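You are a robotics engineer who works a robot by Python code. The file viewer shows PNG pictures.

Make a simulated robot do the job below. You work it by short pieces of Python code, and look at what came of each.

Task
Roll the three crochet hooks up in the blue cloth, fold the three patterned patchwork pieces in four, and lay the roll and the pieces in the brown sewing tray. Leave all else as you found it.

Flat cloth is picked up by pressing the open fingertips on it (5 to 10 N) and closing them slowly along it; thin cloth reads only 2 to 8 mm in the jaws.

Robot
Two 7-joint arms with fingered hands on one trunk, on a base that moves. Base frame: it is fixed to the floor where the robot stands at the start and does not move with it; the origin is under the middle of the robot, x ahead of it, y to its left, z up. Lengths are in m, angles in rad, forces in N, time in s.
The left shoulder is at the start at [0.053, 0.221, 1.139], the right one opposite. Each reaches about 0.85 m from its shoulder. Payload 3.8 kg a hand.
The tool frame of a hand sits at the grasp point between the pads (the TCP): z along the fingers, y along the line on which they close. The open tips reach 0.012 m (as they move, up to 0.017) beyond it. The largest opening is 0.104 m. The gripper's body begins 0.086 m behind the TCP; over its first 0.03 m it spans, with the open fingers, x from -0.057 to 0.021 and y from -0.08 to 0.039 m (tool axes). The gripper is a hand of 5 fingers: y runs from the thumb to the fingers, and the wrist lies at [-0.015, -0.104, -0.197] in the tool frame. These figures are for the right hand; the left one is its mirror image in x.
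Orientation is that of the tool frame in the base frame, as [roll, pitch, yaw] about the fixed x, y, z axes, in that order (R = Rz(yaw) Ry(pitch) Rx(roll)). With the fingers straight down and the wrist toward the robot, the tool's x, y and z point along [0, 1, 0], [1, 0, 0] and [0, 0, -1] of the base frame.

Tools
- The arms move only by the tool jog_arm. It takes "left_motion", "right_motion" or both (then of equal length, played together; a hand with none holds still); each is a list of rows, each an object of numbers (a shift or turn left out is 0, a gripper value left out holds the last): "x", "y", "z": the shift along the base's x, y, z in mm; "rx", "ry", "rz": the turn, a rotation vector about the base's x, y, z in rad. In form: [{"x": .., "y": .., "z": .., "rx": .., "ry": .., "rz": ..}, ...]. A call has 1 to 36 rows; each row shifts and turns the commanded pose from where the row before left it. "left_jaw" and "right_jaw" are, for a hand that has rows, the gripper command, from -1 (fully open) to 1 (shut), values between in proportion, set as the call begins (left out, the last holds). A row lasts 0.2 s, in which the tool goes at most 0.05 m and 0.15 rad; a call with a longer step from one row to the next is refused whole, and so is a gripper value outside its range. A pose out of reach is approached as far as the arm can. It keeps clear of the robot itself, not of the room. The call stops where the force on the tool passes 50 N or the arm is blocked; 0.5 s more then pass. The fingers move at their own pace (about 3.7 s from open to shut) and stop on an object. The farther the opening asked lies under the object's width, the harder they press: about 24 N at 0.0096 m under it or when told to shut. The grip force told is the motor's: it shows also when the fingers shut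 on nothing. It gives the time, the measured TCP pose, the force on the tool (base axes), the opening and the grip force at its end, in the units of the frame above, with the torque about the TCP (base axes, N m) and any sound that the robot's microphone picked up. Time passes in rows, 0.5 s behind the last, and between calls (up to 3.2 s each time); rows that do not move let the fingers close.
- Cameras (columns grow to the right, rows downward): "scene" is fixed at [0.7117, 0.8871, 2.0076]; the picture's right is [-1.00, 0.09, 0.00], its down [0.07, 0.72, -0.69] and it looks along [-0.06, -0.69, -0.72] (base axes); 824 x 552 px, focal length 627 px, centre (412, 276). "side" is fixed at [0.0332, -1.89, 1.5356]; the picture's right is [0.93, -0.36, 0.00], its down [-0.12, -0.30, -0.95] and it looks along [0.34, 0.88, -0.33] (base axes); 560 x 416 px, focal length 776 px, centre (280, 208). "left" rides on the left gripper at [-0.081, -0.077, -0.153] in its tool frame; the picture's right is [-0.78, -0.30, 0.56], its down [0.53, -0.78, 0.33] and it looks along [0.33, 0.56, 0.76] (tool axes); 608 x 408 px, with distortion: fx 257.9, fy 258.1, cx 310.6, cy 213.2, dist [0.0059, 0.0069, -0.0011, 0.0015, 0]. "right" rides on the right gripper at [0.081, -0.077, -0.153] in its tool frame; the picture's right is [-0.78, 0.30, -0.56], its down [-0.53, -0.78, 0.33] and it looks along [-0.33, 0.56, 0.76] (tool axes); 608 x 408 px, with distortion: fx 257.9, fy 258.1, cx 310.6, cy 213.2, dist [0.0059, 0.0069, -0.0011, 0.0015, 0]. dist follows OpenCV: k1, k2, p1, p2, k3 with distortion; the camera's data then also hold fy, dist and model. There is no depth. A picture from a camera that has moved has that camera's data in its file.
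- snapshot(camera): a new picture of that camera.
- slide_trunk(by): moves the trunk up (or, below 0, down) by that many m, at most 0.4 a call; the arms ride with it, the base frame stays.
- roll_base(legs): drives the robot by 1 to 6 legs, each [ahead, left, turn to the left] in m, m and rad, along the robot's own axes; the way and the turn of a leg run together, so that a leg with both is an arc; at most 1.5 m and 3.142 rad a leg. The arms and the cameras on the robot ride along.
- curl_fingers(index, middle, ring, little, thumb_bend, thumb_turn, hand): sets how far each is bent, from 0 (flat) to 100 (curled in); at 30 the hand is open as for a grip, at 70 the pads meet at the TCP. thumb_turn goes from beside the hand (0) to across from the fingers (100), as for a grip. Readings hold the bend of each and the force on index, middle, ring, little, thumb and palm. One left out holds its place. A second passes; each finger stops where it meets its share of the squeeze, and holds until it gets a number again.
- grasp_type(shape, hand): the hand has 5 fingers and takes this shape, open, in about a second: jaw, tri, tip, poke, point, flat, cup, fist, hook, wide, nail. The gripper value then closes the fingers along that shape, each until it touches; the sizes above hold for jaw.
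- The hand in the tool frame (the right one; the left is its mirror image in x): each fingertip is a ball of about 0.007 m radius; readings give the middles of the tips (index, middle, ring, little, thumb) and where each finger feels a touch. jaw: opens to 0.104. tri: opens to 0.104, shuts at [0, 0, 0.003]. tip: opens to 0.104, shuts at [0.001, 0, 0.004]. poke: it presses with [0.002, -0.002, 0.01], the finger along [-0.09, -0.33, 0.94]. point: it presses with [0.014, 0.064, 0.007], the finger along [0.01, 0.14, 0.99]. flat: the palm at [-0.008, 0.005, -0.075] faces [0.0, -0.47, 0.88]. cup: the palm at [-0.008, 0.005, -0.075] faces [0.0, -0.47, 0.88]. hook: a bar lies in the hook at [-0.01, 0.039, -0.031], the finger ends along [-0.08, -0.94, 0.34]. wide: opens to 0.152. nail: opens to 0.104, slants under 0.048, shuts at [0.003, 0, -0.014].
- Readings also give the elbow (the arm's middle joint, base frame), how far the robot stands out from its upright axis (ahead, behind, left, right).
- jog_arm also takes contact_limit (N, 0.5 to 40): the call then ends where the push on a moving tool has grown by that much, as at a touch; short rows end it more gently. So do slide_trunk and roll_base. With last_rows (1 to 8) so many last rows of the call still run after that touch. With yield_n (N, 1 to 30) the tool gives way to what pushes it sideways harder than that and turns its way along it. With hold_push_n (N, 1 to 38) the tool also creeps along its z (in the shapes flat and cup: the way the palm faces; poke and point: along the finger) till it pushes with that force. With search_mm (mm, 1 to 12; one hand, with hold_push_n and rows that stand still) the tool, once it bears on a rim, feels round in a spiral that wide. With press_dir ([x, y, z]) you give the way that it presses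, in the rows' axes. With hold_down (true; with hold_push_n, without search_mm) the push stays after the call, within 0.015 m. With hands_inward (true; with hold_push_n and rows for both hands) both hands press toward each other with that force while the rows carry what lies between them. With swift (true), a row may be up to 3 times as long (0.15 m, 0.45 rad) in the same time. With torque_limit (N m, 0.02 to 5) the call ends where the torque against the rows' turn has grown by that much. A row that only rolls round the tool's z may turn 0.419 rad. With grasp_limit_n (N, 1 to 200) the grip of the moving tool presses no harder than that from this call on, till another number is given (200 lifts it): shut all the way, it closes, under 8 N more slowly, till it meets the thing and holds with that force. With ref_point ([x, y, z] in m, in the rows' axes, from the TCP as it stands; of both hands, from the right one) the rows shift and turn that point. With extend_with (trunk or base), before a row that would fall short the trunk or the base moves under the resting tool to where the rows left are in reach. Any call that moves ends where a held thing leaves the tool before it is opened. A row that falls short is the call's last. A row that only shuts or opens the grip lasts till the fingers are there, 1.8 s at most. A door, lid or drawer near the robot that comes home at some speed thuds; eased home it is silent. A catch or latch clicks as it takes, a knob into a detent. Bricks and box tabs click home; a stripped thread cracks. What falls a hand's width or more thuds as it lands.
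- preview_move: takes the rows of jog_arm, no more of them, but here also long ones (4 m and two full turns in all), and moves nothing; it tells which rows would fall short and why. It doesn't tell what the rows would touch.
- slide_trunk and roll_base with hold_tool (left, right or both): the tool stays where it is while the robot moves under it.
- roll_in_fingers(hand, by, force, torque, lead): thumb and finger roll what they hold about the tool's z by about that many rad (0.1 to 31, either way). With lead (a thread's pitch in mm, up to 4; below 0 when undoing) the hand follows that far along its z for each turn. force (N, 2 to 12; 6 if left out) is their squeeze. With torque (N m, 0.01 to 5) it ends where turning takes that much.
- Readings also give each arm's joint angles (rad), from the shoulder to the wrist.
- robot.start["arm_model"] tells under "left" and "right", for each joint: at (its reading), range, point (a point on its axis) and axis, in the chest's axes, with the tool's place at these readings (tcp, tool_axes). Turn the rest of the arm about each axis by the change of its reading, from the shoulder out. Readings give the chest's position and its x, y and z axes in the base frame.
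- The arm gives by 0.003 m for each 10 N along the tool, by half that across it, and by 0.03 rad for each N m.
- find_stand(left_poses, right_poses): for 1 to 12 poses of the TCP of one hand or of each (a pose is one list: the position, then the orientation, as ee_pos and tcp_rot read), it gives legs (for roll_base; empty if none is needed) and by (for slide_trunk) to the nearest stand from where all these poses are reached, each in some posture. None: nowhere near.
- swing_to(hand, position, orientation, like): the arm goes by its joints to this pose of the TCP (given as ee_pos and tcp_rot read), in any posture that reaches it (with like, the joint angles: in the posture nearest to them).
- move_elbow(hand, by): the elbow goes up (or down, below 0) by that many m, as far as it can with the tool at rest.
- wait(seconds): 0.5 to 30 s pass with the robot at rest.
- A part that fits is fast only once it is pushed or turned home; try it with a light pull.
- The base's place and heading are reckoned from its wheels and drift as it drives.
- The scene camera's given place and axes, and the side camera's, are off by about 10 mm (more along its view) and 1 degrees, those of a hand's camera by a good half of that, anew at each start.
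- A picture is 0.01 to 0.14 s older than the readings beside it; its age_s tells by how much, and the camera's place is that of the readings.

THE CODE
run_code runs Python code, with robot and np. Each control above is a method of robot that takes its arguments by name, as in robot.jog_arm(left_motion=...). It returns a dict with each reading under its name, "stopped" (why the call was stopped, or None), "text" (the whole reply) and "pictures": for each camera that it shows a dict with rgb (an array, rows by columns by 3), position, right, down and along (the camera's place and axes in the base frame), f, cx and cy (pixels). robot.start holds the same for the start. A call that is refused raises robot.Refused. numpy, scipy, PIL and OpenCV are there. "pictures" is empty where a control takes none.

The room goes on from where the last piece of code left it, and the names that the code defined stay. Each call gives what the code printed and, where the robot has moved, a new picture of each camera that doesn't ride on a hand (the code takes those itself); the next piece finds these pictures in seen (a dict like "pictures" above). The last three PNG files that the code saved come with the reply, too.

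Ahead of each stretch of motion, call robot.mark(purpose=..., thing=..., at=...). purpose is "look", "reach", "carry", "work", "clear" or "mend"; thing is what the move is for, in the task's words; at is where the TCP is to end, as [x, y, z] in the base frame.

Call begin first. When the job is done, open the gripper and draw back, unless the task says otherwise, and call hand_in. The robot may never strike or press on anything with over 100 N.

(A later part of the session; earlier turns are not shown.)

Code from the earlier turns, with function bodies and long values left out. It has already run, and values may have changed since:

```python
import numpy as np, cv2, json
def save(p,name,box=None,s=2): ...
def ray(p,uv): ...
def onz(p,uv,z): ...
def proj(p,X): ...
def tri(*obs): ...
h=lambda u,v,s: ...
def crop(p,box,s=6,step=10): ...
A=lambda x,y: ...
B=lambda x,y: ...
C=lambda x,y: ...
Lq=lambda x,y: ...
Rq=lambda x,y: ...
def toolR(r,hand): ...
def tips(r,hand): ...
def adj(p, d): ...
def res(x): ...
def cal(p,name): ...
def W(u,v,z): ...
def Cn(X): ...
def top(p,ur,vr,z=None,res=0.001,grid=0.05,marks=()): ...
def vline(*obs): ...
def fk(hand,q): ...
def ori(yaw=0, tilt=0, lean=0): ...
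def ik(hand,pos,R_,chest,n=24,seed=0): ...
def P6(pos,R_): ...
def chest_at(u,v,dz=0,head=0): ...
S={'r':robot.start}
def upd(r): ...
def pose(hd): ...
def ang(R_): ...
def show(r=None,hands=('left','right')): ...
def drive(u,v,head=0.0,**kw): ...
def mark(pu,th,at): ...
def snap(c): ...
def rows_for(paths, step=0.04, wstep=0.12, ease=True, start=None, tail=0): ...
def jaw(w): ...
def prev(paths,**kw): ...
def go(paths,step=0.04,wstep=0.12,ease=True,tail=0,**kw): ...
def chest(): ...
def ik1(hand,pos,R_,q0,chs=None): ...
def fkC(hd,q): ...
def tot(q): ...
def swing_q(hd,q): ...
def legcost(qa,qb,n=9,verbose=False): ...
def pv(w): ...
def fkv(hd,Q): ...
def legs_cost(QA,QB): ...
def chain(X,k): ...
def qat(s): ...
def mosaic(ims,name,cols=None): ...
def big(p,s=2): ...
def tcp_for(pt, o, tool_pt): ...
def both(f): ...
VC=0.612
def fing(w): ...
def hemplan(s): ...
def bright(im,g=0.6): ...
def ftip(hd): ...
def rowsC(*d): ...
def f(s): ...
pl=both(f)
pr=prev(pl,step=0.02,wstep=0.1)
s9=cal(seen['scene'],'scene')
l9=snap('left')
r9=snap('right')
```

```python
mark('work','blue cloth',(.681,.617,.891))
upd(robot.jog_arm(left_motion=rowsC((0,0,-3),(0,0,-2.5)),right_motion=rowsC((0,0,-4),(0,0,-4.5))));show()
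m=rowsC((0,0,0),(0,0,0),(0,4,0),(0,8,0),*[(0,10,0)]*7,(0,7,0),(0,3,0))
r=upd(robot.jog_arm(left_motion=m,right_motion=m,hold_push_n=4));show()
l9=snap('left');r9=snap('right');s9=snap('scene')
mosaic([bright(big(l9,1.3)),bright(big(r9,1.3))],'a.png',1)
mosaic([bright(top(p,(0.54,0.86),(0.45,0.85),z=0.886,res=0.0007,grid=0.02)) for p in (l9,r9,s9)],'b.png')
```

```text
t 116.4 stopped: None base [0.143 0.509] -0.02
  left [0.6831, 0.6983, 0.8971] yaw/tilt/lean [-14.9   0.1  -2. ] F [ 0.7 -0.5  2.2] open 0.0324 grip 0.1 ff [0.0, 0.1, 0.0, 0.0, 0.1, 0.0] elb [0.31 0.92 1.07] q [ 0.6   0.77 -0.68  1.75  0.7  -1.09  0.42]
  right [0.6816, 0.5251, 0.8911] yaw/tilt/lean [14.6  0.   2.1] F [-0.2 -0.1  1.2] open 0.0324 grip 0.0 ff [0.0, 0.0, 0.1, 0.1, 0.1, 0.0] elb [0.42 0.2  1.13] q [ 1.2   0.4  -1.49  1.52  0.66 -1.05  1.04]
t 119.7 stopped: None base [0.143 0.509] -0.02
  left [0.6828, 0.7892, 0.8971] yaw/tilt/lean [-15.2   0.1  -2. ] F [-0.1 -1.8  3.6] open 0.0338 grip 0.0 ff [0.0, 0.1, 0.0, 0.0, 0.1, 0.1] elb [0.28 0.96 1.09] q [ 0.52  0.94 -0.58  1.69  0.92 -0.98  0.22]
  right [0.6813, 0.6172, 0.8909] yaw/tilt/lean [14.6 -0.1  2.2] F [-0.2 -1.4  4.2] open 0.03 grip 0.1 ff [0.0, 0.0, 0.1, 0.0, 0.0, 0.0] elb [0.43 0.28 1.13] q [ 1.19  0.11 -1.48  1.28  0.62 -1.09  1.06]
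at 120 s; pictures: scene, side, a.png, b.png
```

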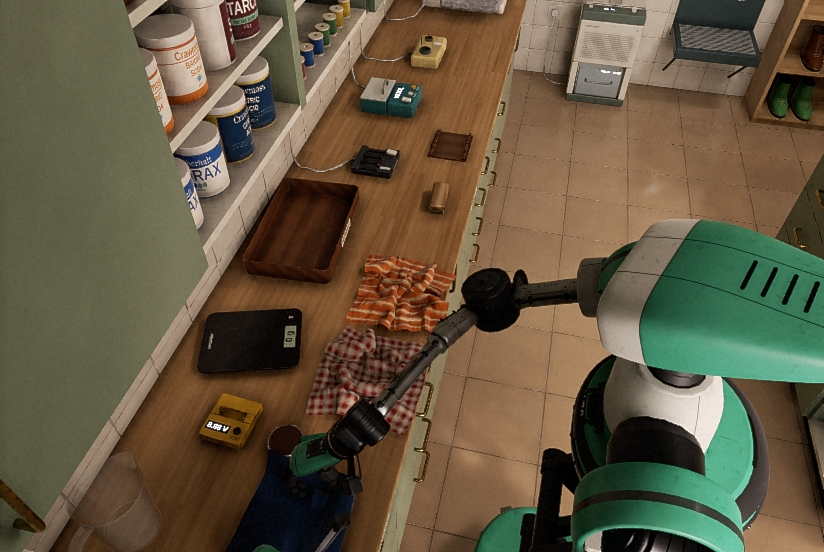

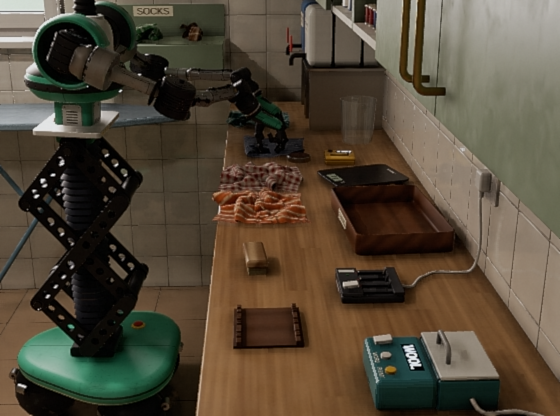

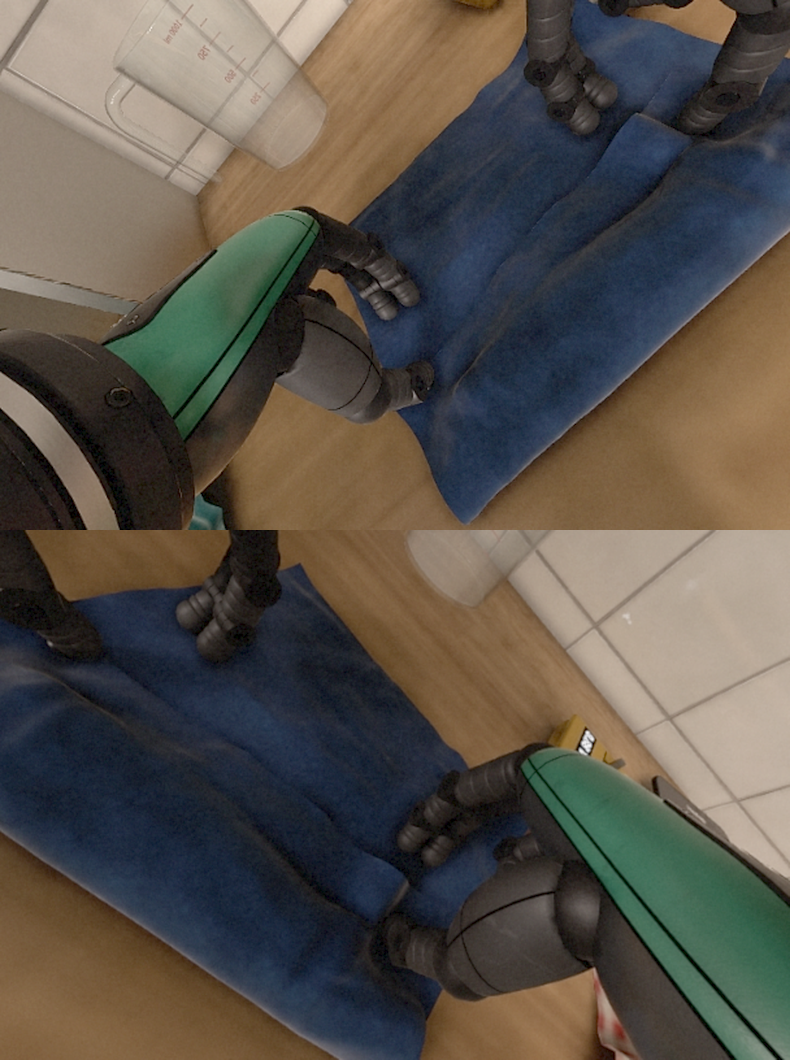

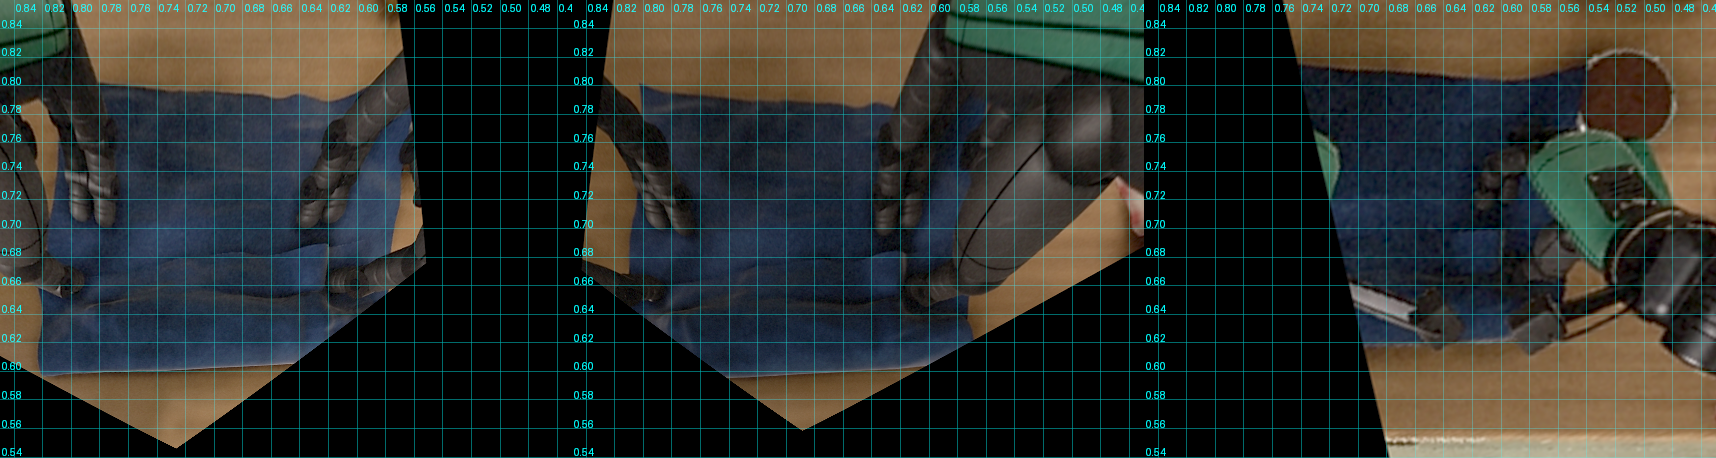

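```python
mark('reach','blue cloth',(.768,.606,.905))
pl={'left':[((0.69,0.788,0.915),(-15,0,-2)),((0.745,0.78,0.922),(-15,2,0)),((0.771,0.776,0.91),(-15,2,0))],
    'right':[((0.69,0.616,0.912),(15,0,2)),((0.745,0.61,0.92),(15,2,0)),((0.765,0.604,0.906),(15,2,0))]}
pr=prev(pl,step=0.025)
if 'every row' in pr['text']:
    go(pl,step=0.025);show()
    l9=snap('left');r9=snap('right');s9=snap('scene')
    mosaic([bright(big(l9,1.3)),bright(big(r9,1.3))],'a.png',1)
    mk=[t[:2] for hd in ('left','right') for t in Cn(tips(S['r'],hd))[[0,1,4]]]
    mosaic([bright(top(p,(0.54,0.86),(0.52,0.86),z=0.884,res=0.0005,grid=0.02,marks=mk)) for p in (l9,r9)],'b.png')
```

```text
6 rows: every row is in reach
left fingertips at the last pose, as now bent (base frame): [[0.993, 0.472, 0.905], [1.002, 0.486, 0.905], [0.984, 0.517, 0.964], [0.989, 0.527, 0.97], [0.958, 0.506, 0.904]]
right fingertips at the last pose, as now bent (base frame): [[0.941, 0.336, 0.901], [0.94, 0.319, 0.901], [0.907, 0.305, 0.96], [0.905, 0.293, 0.966], [0.894, 0.33, 0.9]]
t 121.6 stopped: None base [0.143 0.509] -0.02
  left [0.7711, 0.777, 0.9065] yaw/tilt/lean [-14.7   2.    0.1] F [ 0.  -0.6 -0.6] open 0.0302 grip 0.1 ff [0.1, 0.0, 0.1, 0.0, 0.1, 0.0] elb [0.35 0.9  1.09] q [ 0.78  0.69 -0.65  1.33  0.85 -0.99  0.08]
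  right [0.7655, 0.6049, 0.9035] yaw/tilt/lean [15.4  2.1 -0.1] F [-0.3 -0.  -0.1] open 0.0308 grip 0.0 ff [0.0, 0.1, 0.0, 0.0, 0.0, 0.0] elb [0.44 0.33 1.15] q [ 1.28 -0.04 -1.47  0.87  0.74 -0.92  0.82]
at 122 s; pictures: scene, side, a.png, b.png
```

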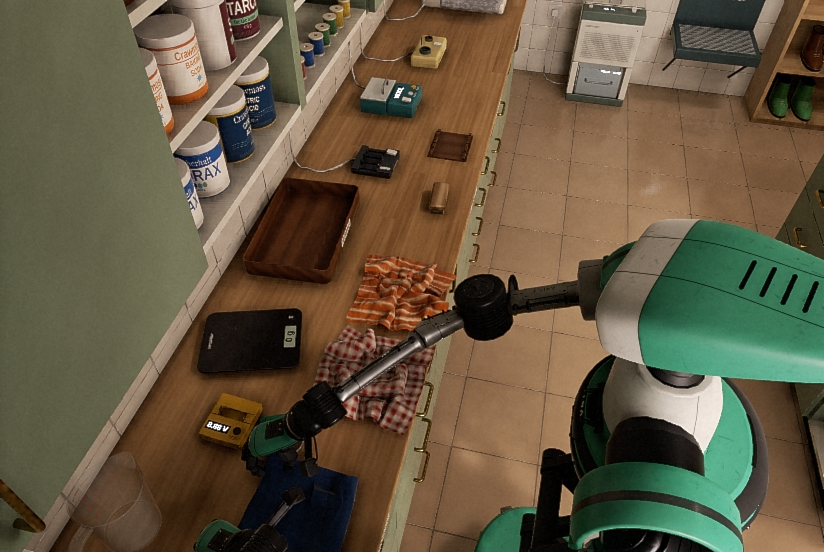

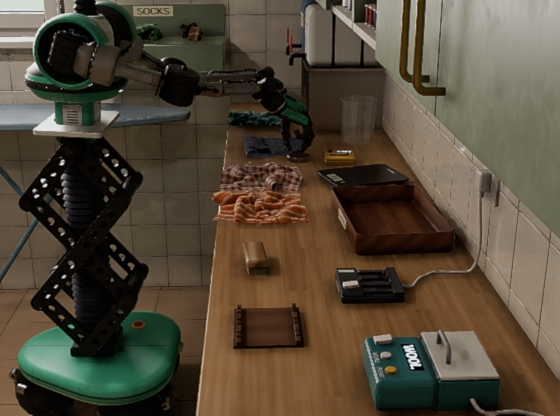

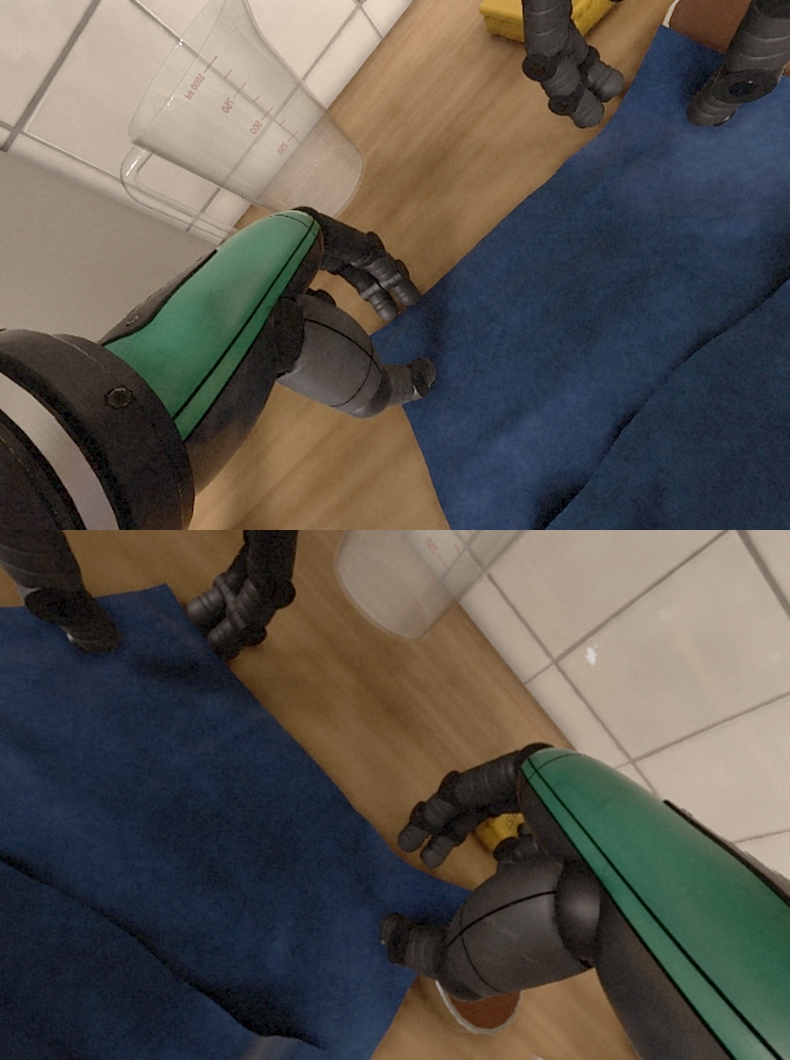

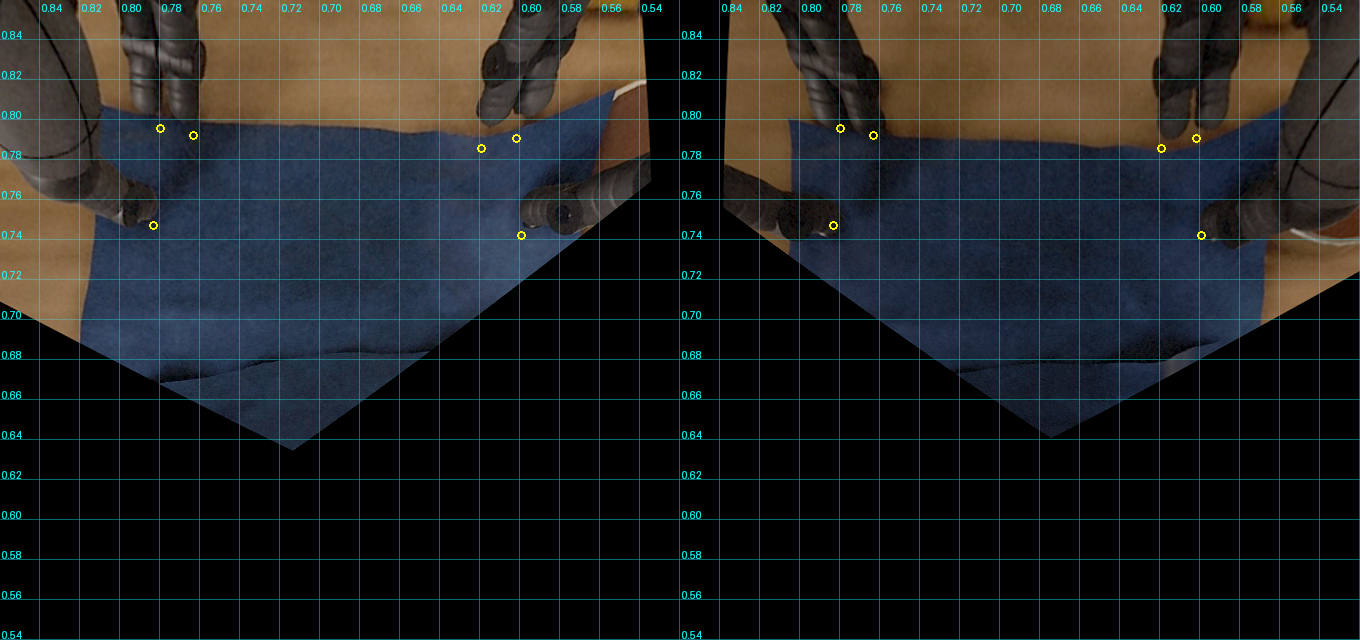

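```python
mark('reach','blue cloth',(.761,.608,.89))
go({'left':[((0.769,0.778,0.895),(-15,2,0))],'right':[((0.761,0.608,0.891),(15,2,0))]},step=0.006)
z0=[{'x':0}]
r=upd(robot.jog_arm(left_motion=z0*3,right_motion=z0*3,hold_push_n=5));show()
r=upd(robot.jog_arm(left_motion=z0*7,right_motion=z0*7,hold_push_n=5,left_jaw=1,right_jaw=1));show()
for hd in ('left','right'): print(S['r'][hd+'_fingertips'])
l9=snap('left');r9=snap('right')
mosaic([bright(big(l9,1.5)),bright(big(r9,1.5))],'a.png',1)
```

```text
t 123.7 stopped: None base [0.143 0.509] -0.02
  left [0.7695, 0.7782, 0.8981] yaw/tilt/lean [-14.7   2.2   0.1] F [ 0.  -0.4  3.8] open 0.0311 grip 0.1 ff [0.0, 0.1, 0.1, 0.0, 3.0, 0.0] elb [0.35 0.9  1.08] q [ 0.77  0.69 -0.65  1.32  0.85 -0.97  0.08]
  right [0.7601, 0.6075, 0.8907] yaw/tilt/lean [14.9  2.1 -0.1] F [-0.5 -0.2  5.3] open 0.0308 grip 0.1 ff [0.0, 0.1, 0.1, 0.0, 2.1, 0.0] elb [0.43 0.33 1.14] q [ 1.25 -0.05 -1.48  0.86  0.72 -0.9   0.85]
t 128.1 stopped: None base [0.143 0.509] -0.02
  left [0.7688, 0.7776, 0.8961] yaw/tilt/lean [-14.8   2.4   0.1] F [-0.6 -1.1  6.2] open 0.0 grip 15.2 ff [0.1, 0.0, 0.0, 0.1, 0.0, 0.0] elb [0.35 0.9  1.08] q [ 0.76  0.69 -0.65  1.32  0.85 -0.96  0.08]
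  right [0.7606, 0.6069, 0.8897] yaw/tilt/lean [14.8  2.2 -0.1] F [-0.1 -0.4  2.8] open 0.0 grip 14.8 ff [0.0, 0.0, 0.0, 0.1, 0.0, 0.0] elb [0.43 0.33 1.14] q [ 1.25 -0.05 -1.48  0.86  0.71 -0.9   0.85]
[[-0.0102, 0.0015, 0.0039], [0.0105, -0.0032, 0.0039], [0.025, -0.0051, -0.0658], [0.0368, -0.0053, -0.0706], [-0.0009, -0.0005, 0.0014]]
[[0.0092, 0.0021, 0.0038], [-0.0097, -0.001, 0.0031], [-0.0247, -0.0046, -0.0664], [-0.0373, -0.0056, -0.0707], [-0.0002, -0.0032, 0.0034]]
at 130 s; pictures: scene, side, a.png
```

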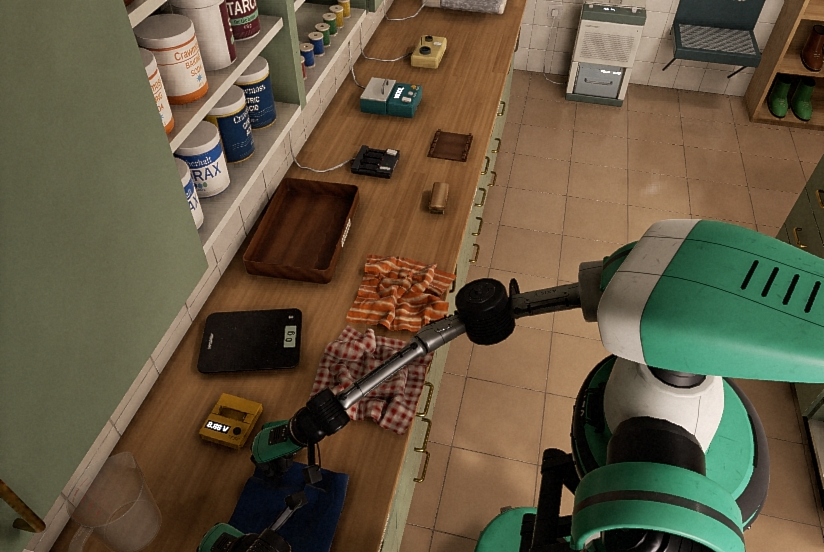

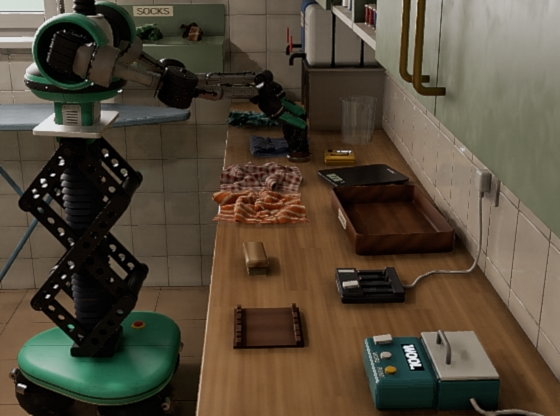

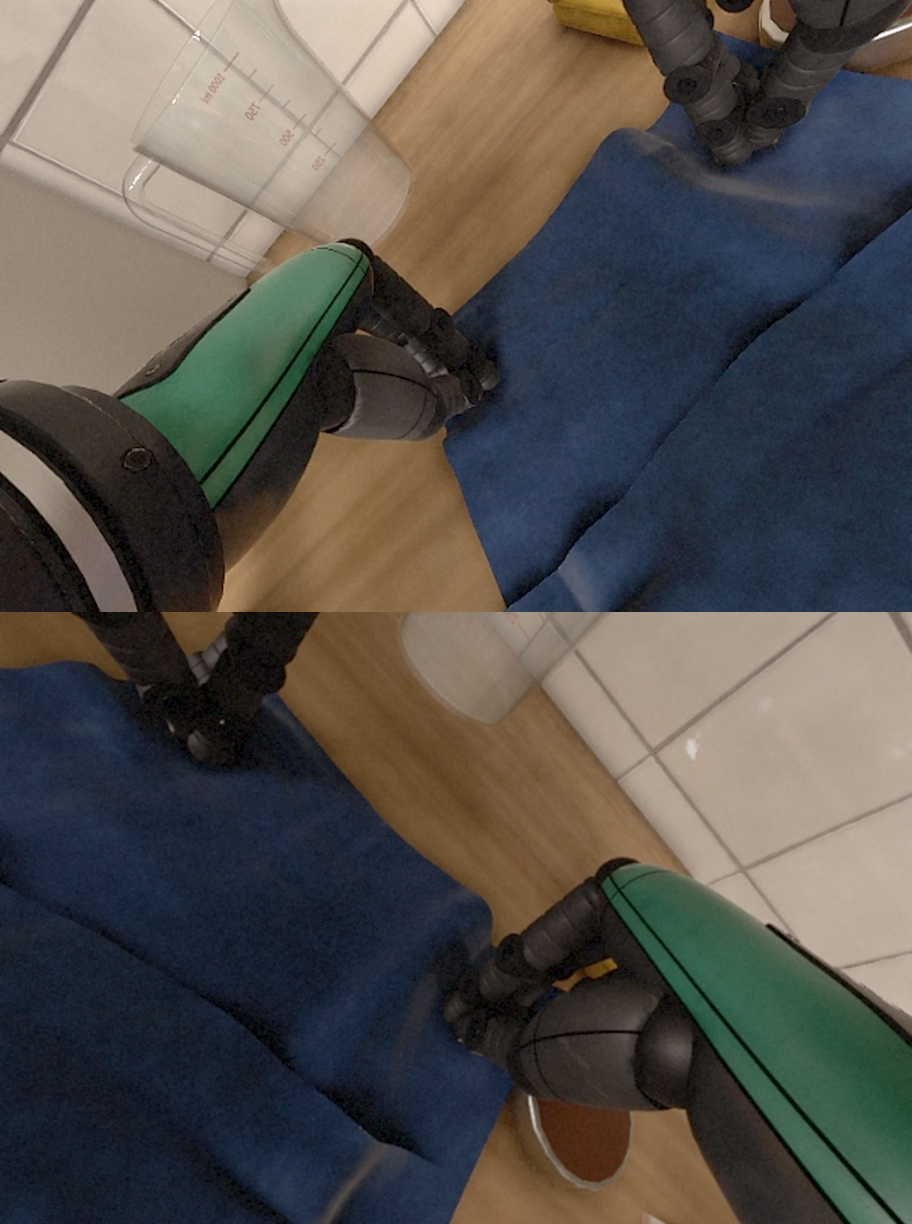

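```python
mark('work','blue cloth',(.755,.607,.92))
go({'left':[((0.763,0.777,0.926),(-15,5,0))],'right':[((0.755,0.607,0.921),(15,5,0))]},step=0.012);show()
l9=snap('left');r9=snap('right')
mosaic([bright(big(l9,1.5)),bright(big(r9,1.5))],'a.png',1)
```

```text
t 131.6 stopped: None base [0.143 0.509] -0.02
  left [0.7636, 0.778, 0.922] yaw/tilt/lean [-15.    4.2   0.1] F [ 0.2 -0.6 -0.3] open 0.0 grip 2.7 ff [0.0, 0.1, 0.0, 0.1, 0.0, 0.0] elb [0.34 0.91 1.09] q [ 0.74  0.74 -0.62  1.42  0.85 -0.98  0.11]
  right [0.7555, 0.6083, 0.9179] yaw/tilt/lean [14.9  4.7  0. ] F [-0.1 -0.  -0.4] open 0.0 grip 2.6 ff [0.0, 0.1, 0.1, 0.0, 0.1, 0.1] elb [0.44 0.31 1.15] q [ 1.27  0.02 -1.46  1.02  0.66 -0.96  0.93]
at 132 s; pictures: scene, side, a.png
```

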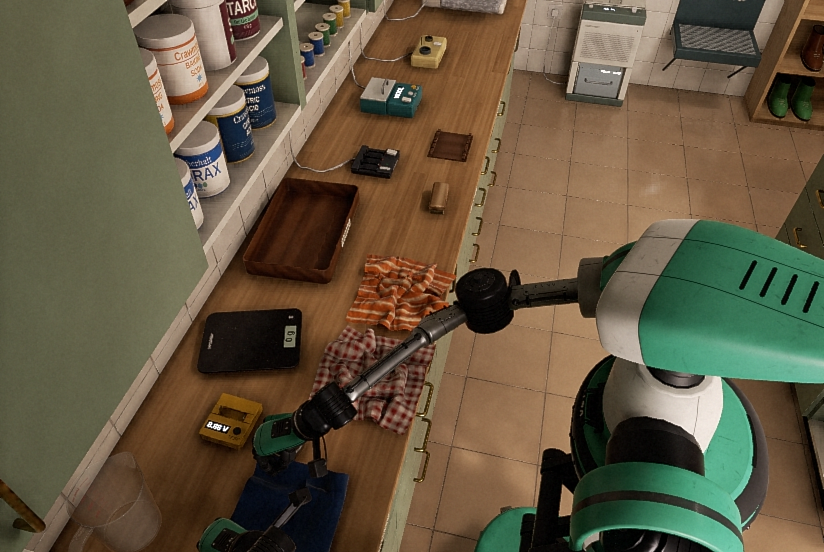

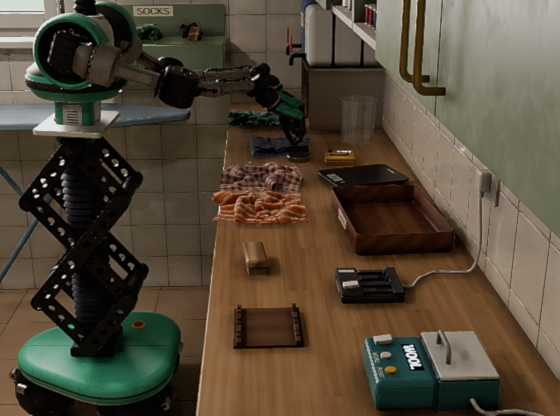

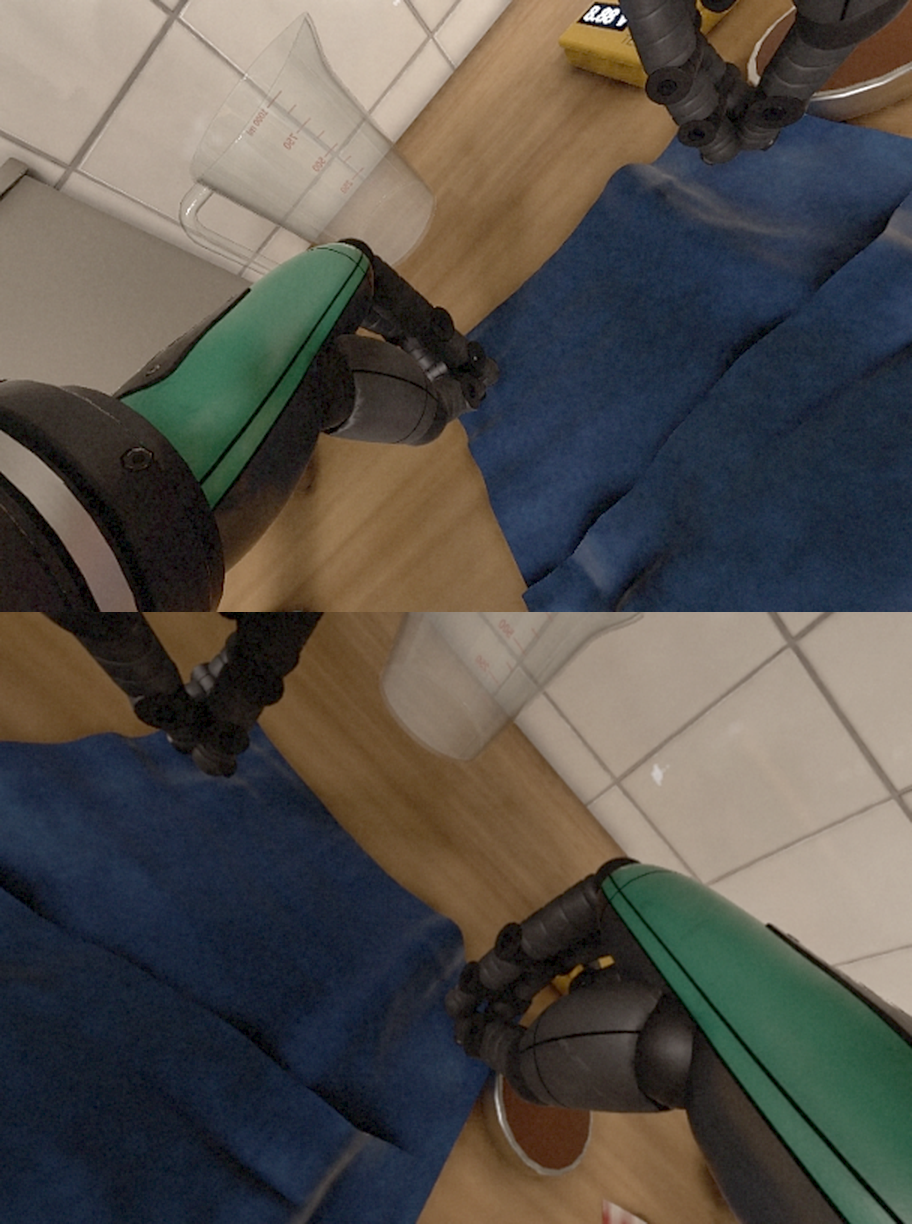

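```python
s9=snap('scene')
mk=[t[:2] for hd in ('left','right') for t in Cn(tips(S['r'],hd))[[0,1,4]]]
mosaic([bright(top(p,(0.58,0.88),(0.50,0.86),z=0.884,res=0.0006,grid=0.02,marks=mk)) for p in (l9,r9,s9)],'b.png')
print(S['r']['text'][:1500])
```

```text
time_s: 131.6
left_ee_pos: [0.9715, 0.4944, 0.922]
left_tcp_rot: [3.068, -0.002, 0.985]
left_force: [0.0, -0.6, -0.3]
left_torque: [0.05, -0.02, 0.03]
left_opening: 0.0
left_grasp_force: 2.7
left_shape: tri
left_bend: [68.0, 72.0, 98.0, 98.0, 70.0, 100.0]
left_finger forces: [0.0, 0.1, 0.0, 0.1, 0.0, 0.0]
left_fingertips: [[-0.0087, 0.0032, 0.004], [0.0085, -0.0006, 0.0019], [0.0256, -0.007, -0.0601], [0.0367, -0.008, -0.0646], [-0.0015, -0.0015, 0.0016]]
left_joint angles: [0.742, 0.74, -0.621, 1.424, 0.853, -0.984, 0.11]
left_elbow: [0.611, 0.7599, 1.0859]
right_ee_pos: [0.9098, 0.3361, 0.9179]
right_tcp_rot: [3.059, 0.0, 1.506]
right_force: [-0.1, 0.0, -0.4]
right_torque: [0.01, -0.03, 0.01]
right_opening: 0.0
right_grasp_force: 2.6
right_shape: tri
right_bend: [70.0, 71.0, 98.0, 99.0, 70.0, 100.0]
right_finger forces: [0.0, 0.1, 0.1, 0.0, 0.1, 0.1]
right_fingertips: [[0.009, 0.0039, 0.0048], [-0.009, 0.0024, 0.0035], [-0.0254, -0.0058, -0.0596], [-0.0359, -0.007, -0.0654], [0.0014, -0.0027, 0.0028]]
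right_joint angles: [1.274, 0.024, -1.464, 1.023, 0.658, -0.962, 0.927]
right_elbow: [0.5141, 0.1531, 1.1492]
left joints allow a turn about the tool's z of: [1.222, -2.269]
right joints allow a turn about the tool's z of: [0.873, -1.047]
trunk travel left (down, up): [-0.319, 0.137]
robot x, y, heading: [0.2971, 0.4369, -0.344]
stands out: [0.66, 0.34, 0.48, 0.33]
chest position: [0.283, 0.4464, 1.2479]
chest axes: [[0.9404, -0.3361, -0.0515], [0.3366, 0.9417, -0.0002], [0.04
at 132 s; pictures: b.png
```

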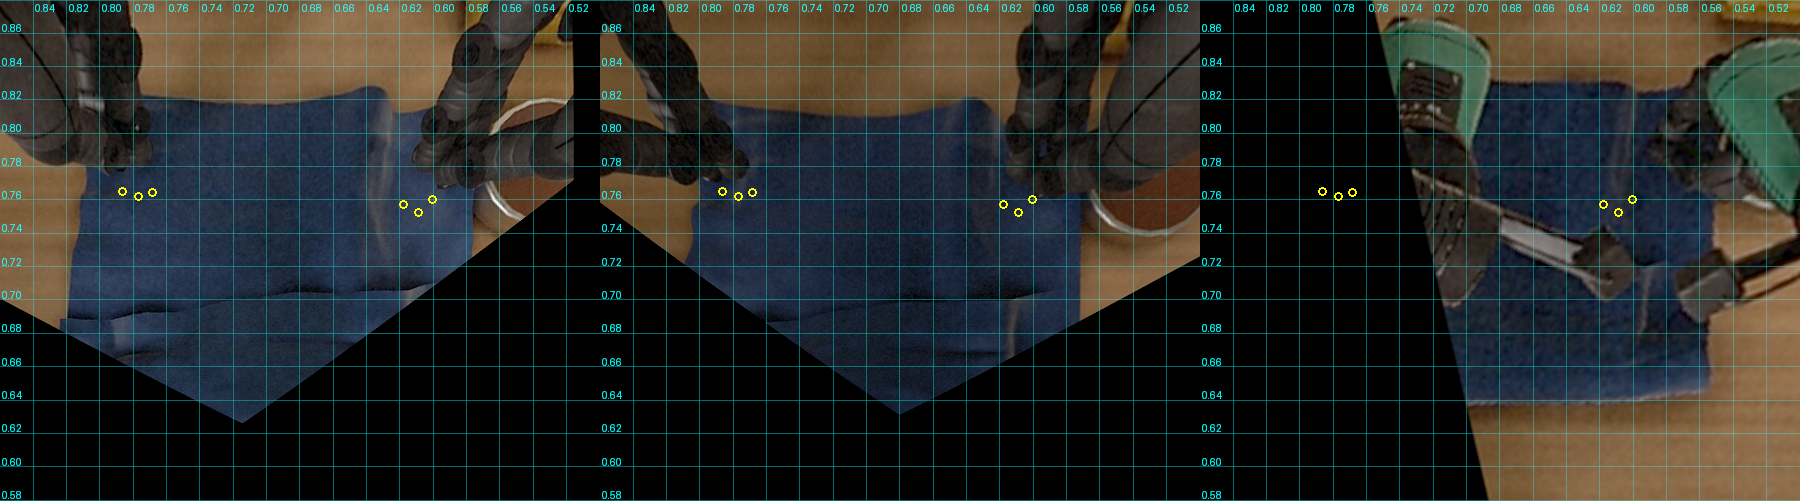

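```python
mark('mend','blue cloth',(.774,.607,.89))
pl={'left':[((0.778,0.778,0.915),(-15,-1,0)),((0.783,0.779,0.896),(-15,-3,0))],'right':[((0.769,0.607,0.91),(15,0,0)),((0.774,0.607,0.891),(15,-2,0))]}
pr=prev(pl,step=0.005)
if 'every row' in pr['text']:
    T0={hd:toolR(S['r'],hd).T@np.array(S['r'][hd+'_torque']) for hd in('left','right')}
    go(pl,step=0.005,ease=False,left_jaw=jaw(.046),right_jaw=jaw(.046));show()
    r=upd(robot.jog_arm(left_motion=z0*4,right_motion=z0*4,hold_push_n=8));show()
    for hd in('left','right'): print(hd,'torque tool',toolR(r,hd).T@np.array(r[hd+'_torque'])-T0[hd],Cn(tips(r,hd))[[0,1,4]])
    l9=snap('left');r9=snap('right')
    mosaic([bright(big(l9,1.5)),bright(big(r9,1.5))],'a.png',1)
```

```text
9 rows: every row is in reach
left fingertips at the last pose, as now bent (base frame): [[0.985, 0.48, 0.892], [0.994, 0.498, 0.894], [1.0, 0.513, 0.955], [1.005, 0.522, 0.961], [0.989, 0.49, 0.895]]
right fingertips at the last pose, as now bent (base frame): [[0.931, 0.337, 0.888], [0.929, 0.319, 0.888], [0.921, 0.304, 0.951], [0.919, 0.293, 0.957], [0.923, 0.329, 0.89]]
t 134.3 stopped: None base [0.143 0.509] -0.02
  left [0.7833, 0.7784, 0.8988] yaw/tilt/lean [-15.1  -2.4  -0.2] F [ 0.6 -0.1  3.6] open 0.0464 grip 0.0 ff [0.1, 0.0, 0.0, 0.1, 0.0, 0.1] elb [0.37 0.88 1.09] q [ 0.87  0.61 -0.67  1.16  0.87 -1.05 -0.  ]
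  right [0.7731, 0.6065, 0.8912] yaw/tilt/lean [15.3 -1.8  0.3] F [ 0.4  0.  -0.5] open 0.0451 grip 0.1 ff [0.1, 0.0, 0.0, 0.0, 0.0, 0.0] elb [0.43 0.36 1.15] q [ 1.27 -0.16 -1.4   0.62  0.84 -0.89  0.65]
t 135.6 stopped: None base [0.143 0.509] -0.02
  left [0.7829, 0.7781, 0.8988] yaw/tilt/lean [-15.1  -1.8  -0.3] F [ 0.9 -0.3  8.1] open 0.0451 grip 0.1 ff [0.0, 0.0, 0.1, 0.0, 0.1, 0.0] elb [0.37 0.88 1.09] q [ 0.87  0.61 -0.67  1.16  0.87 -1.03 -0.  ]
  right [0.7745, 0.6071, 0.889] yaw/tilt/lean [15.5 -1.   0.3] F [-0.7 -0.4  8.3] open 0.0456 grip 0.0 ff [0.1, 0.2, 0.0, 0.0, 0.0, 0.0] elb [0.43 0.36 1.15] q [ 1.26 -0.17 -1.4   0.6   0.83 -0.87  0.64]
left torque tool [-0.28  -0.045 -0.013] [[0.81  0.762 0.895]
 [0.813 0.779 0.893]
 [0.752 0.786 0.897]]
right torque tool [-0.272 -0.026  0.018] [[0.8   0.623 0.884]
 [0.804 0.606 0.885]
 [0.745 0.599 0.887]]
at 136 s; pictures: scene, side, a.png
```

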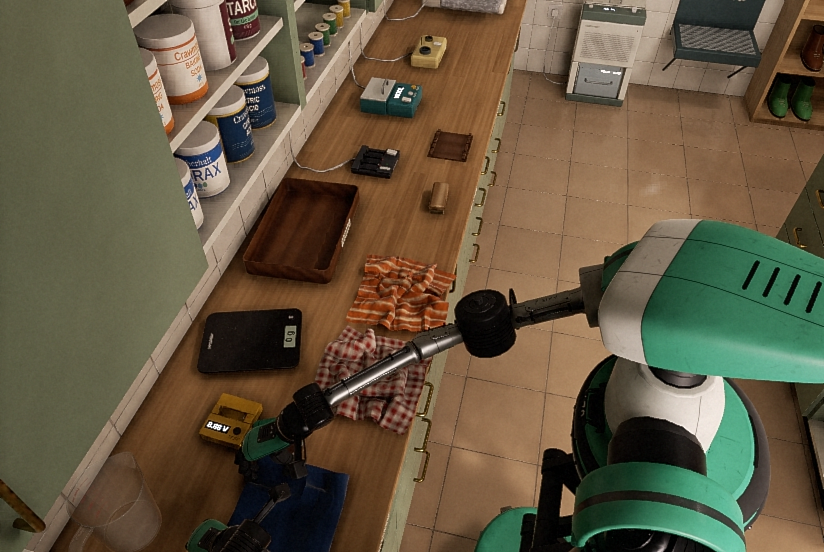

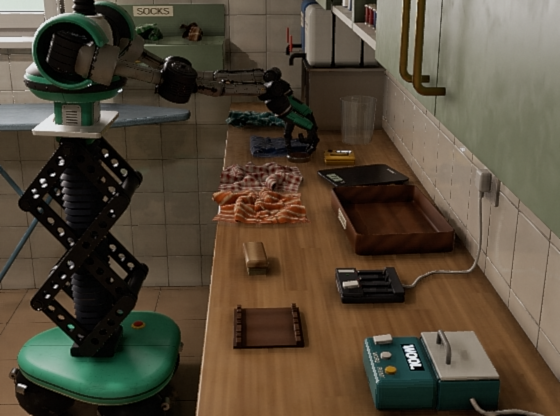

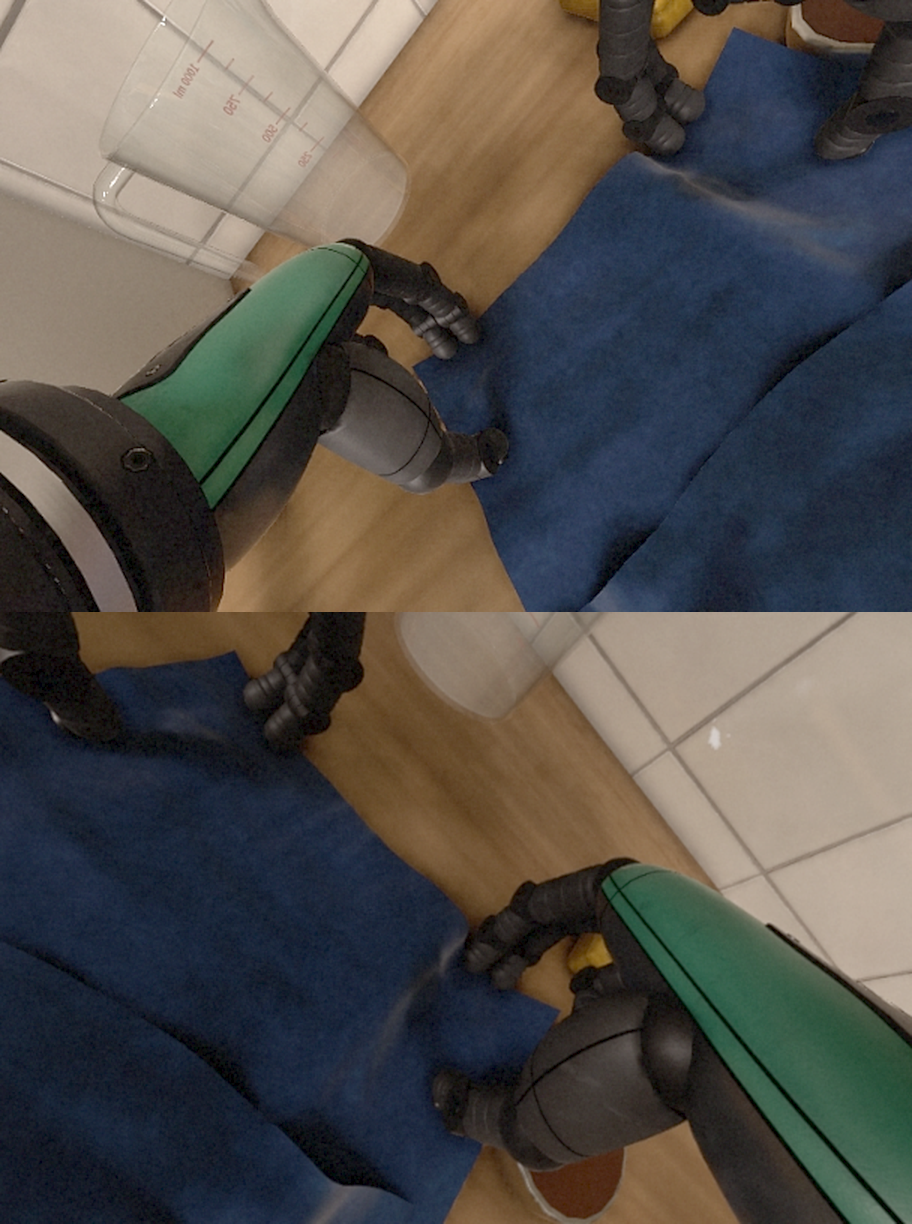

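```python
def bal(hd):
    r=S['r'];R_=toolR(r,hd);t=R_.T@np.array(r[hd+'_torque'])-T0[hd];F=R_.T@np.array(r[hd+'_force']);return round(t[0]/min(F[2],-1),4),round(F[2],1)
def tiltrows(d,n=3):
    mm={}
    for hd,a in d.items():
        R_=pose(hd)[1];rv=-R_[:,0]*np.radians(a)/2;yf=S['r'][hd+'_fingertips'][0][1]
        mm[hd+'_motion']=[dict(rx=float(rv[0]),ry=float(rv[1]),rz=float(rv[2]),z=-float(np.radians(a)/2*yf*1000))]*2+z0*n
    return mm
r=upd(robot.jog_arm(**tiltrows({'left':1.8,'right':1.2}),hold_push_n=8));show()
for hd in('left','right'): print(hd,bal(hd),Cn(tips(r,hd))[[0,1,4]].round(4).tolist())
```

```text
t 137.1 stopped: None base [0.143 0.509] -0.02
  left [0.7828, 0.7782, 0.8973] yaw/tilt/lean [-15.1  -0.1  -0.2] F [-0.8  0.1  8.5] open 0.0462 grip 0.1 ff [0.0, 0.1, 0.0, 0.0, 0.0, 0.1] elb [0.36 0.89 1.09] q [ 0.84  0.62 -0.66  1.19  0.87 -1.    0.01]
  right [0.7736, 0.607, 0.8896] yaw/tilt/lean [15.2 -0.2  0.2] F [0.1 0.3 8.1] open 0.0448 grip 0.1 ff [0.0, 0.1, 0.0, 0.0, 1.4, 0.1] elb [0.43 0.36 1.15] q [ 1.26 -0.15 -1.42  0.64  0.8  -0.87  0.68]
left (np.float64(0.0317), np.float64(-8.5)) [[0.8098, 0.7617, 0.894], [0.8135, 0.7789, 0.8926], [0.7519, 0.7858, 0.8944]]
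right (np.float64(-0.0199), np.float64(-8.1)) [[0.8007, 0.6239, 0.8851], [0.8053, 0.6059, 0.8855], [0.7443, 0.6, 0.8864]]
at 137 s; pictures: scene, side
```

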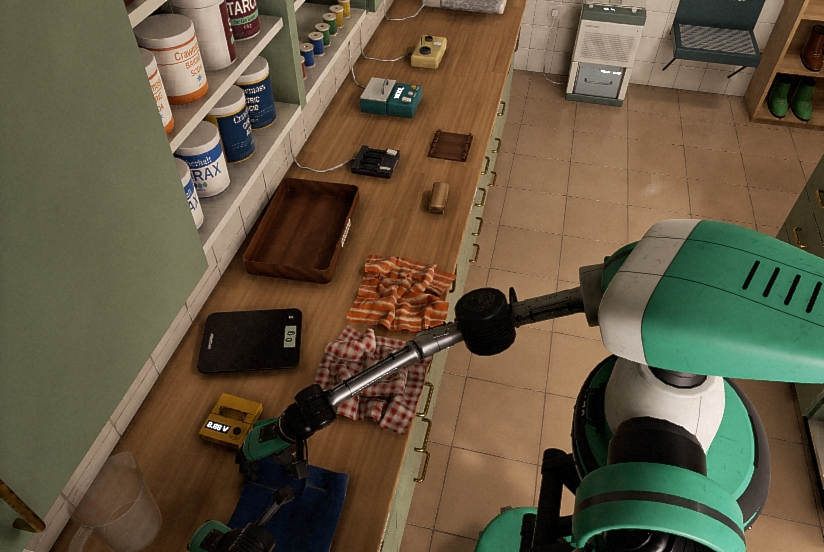

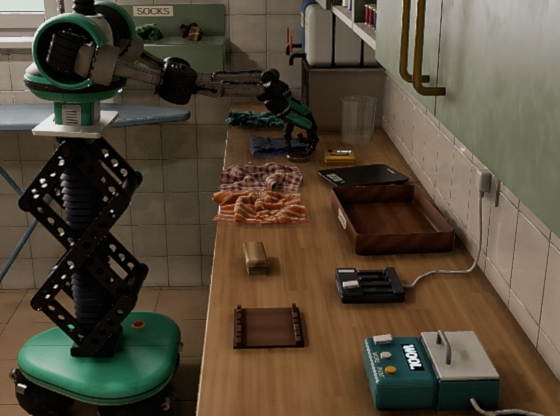

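```python
r=upd(robot.jog_arm(**tiltrows({'left':1.1,'right':-0.4},2),hold_push_n=8))
for hd in('left','right'): print(hd,bal(hd),ang(pose(hd)[1]),Cn(tips(r,hd))[[0,1,4]].round(4).tolist())
r=upd(robot.jog_arm(left_motion=z0*4,right_motion=z0*4,hold_push_n=8,left_jaw=jaw(.022),right_jaw=jaw(.022)));show()
for hd in('left','right'): print(hd,bal(hd),Cn(tips(r,hd))[[0,1,4]].round(4).tolist())
l9=snap('left');r9=snap('right')
mosaic([bright(big(l9,1.5)),bright(big(r9,1.5))],'a.png',1)
```

```text
left (np.float64(0.0108), np.float64(-7.4)) [-15.114   0.779   0.115] [[0.8098, 0.7612, 0.8945], [0.8143, 0.7786, 0.894], [0.7519, 0.7854, 0.894]]
right (np.float64(0.0011), np.float64(-9.6)) [15.195 -0.206  0.286] [[0.7999, 0.6224, 0.8852], [0.8054, 0.6065, 0.8843], [0.7424, 0.5979, 0.8851]]
t 140.1 stopped: None base [0.143 0.509] -0.02
  left [0.7831, 0.7778, 0.8956] yaw/tilt/lean [-15.1   0.9  -0.1] F [ 1.  -0.6  8.8] open 0.0143 grip 1.5 ff [0.0, 0.1, 0.0, 0.1, 2.1, 0.1] elb [0.36 0.89 1.09] q [ 0.83  0.63 -0.66  1.2   0.86 -0.98  0.01]
  right [0.7739, 0.6073, 0.8873] yaw/tilt/lean [15.1 -0.2  0.4] F [1.4 0.4 9.3] open 0.0165 grip 2.2 ff [0.2, 0.0, 0.0, 0.0, 0.6, 0.0] elb [0.43 0.36 1.15] q [ 1.26 -0.16 -1.41  0.63  0.8  -0.86  0.68]
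left (np.float64(0.0069), np.float64(-8.8)) [[0.7918, 0.7677, 0.8927], [0.7982, 0.7829, 0.8927], [0.7745, 0.7802, 0.8944]]
right (np.float64(0.0117), np.float64(-9.3)) [[0.7824, 0.6181, 0.8849], [0.7888, 0.6015, 0.8855], [0.7648, 0.6052, 0.8869]]
at 141 s; pictures: scene, side, a.png
```

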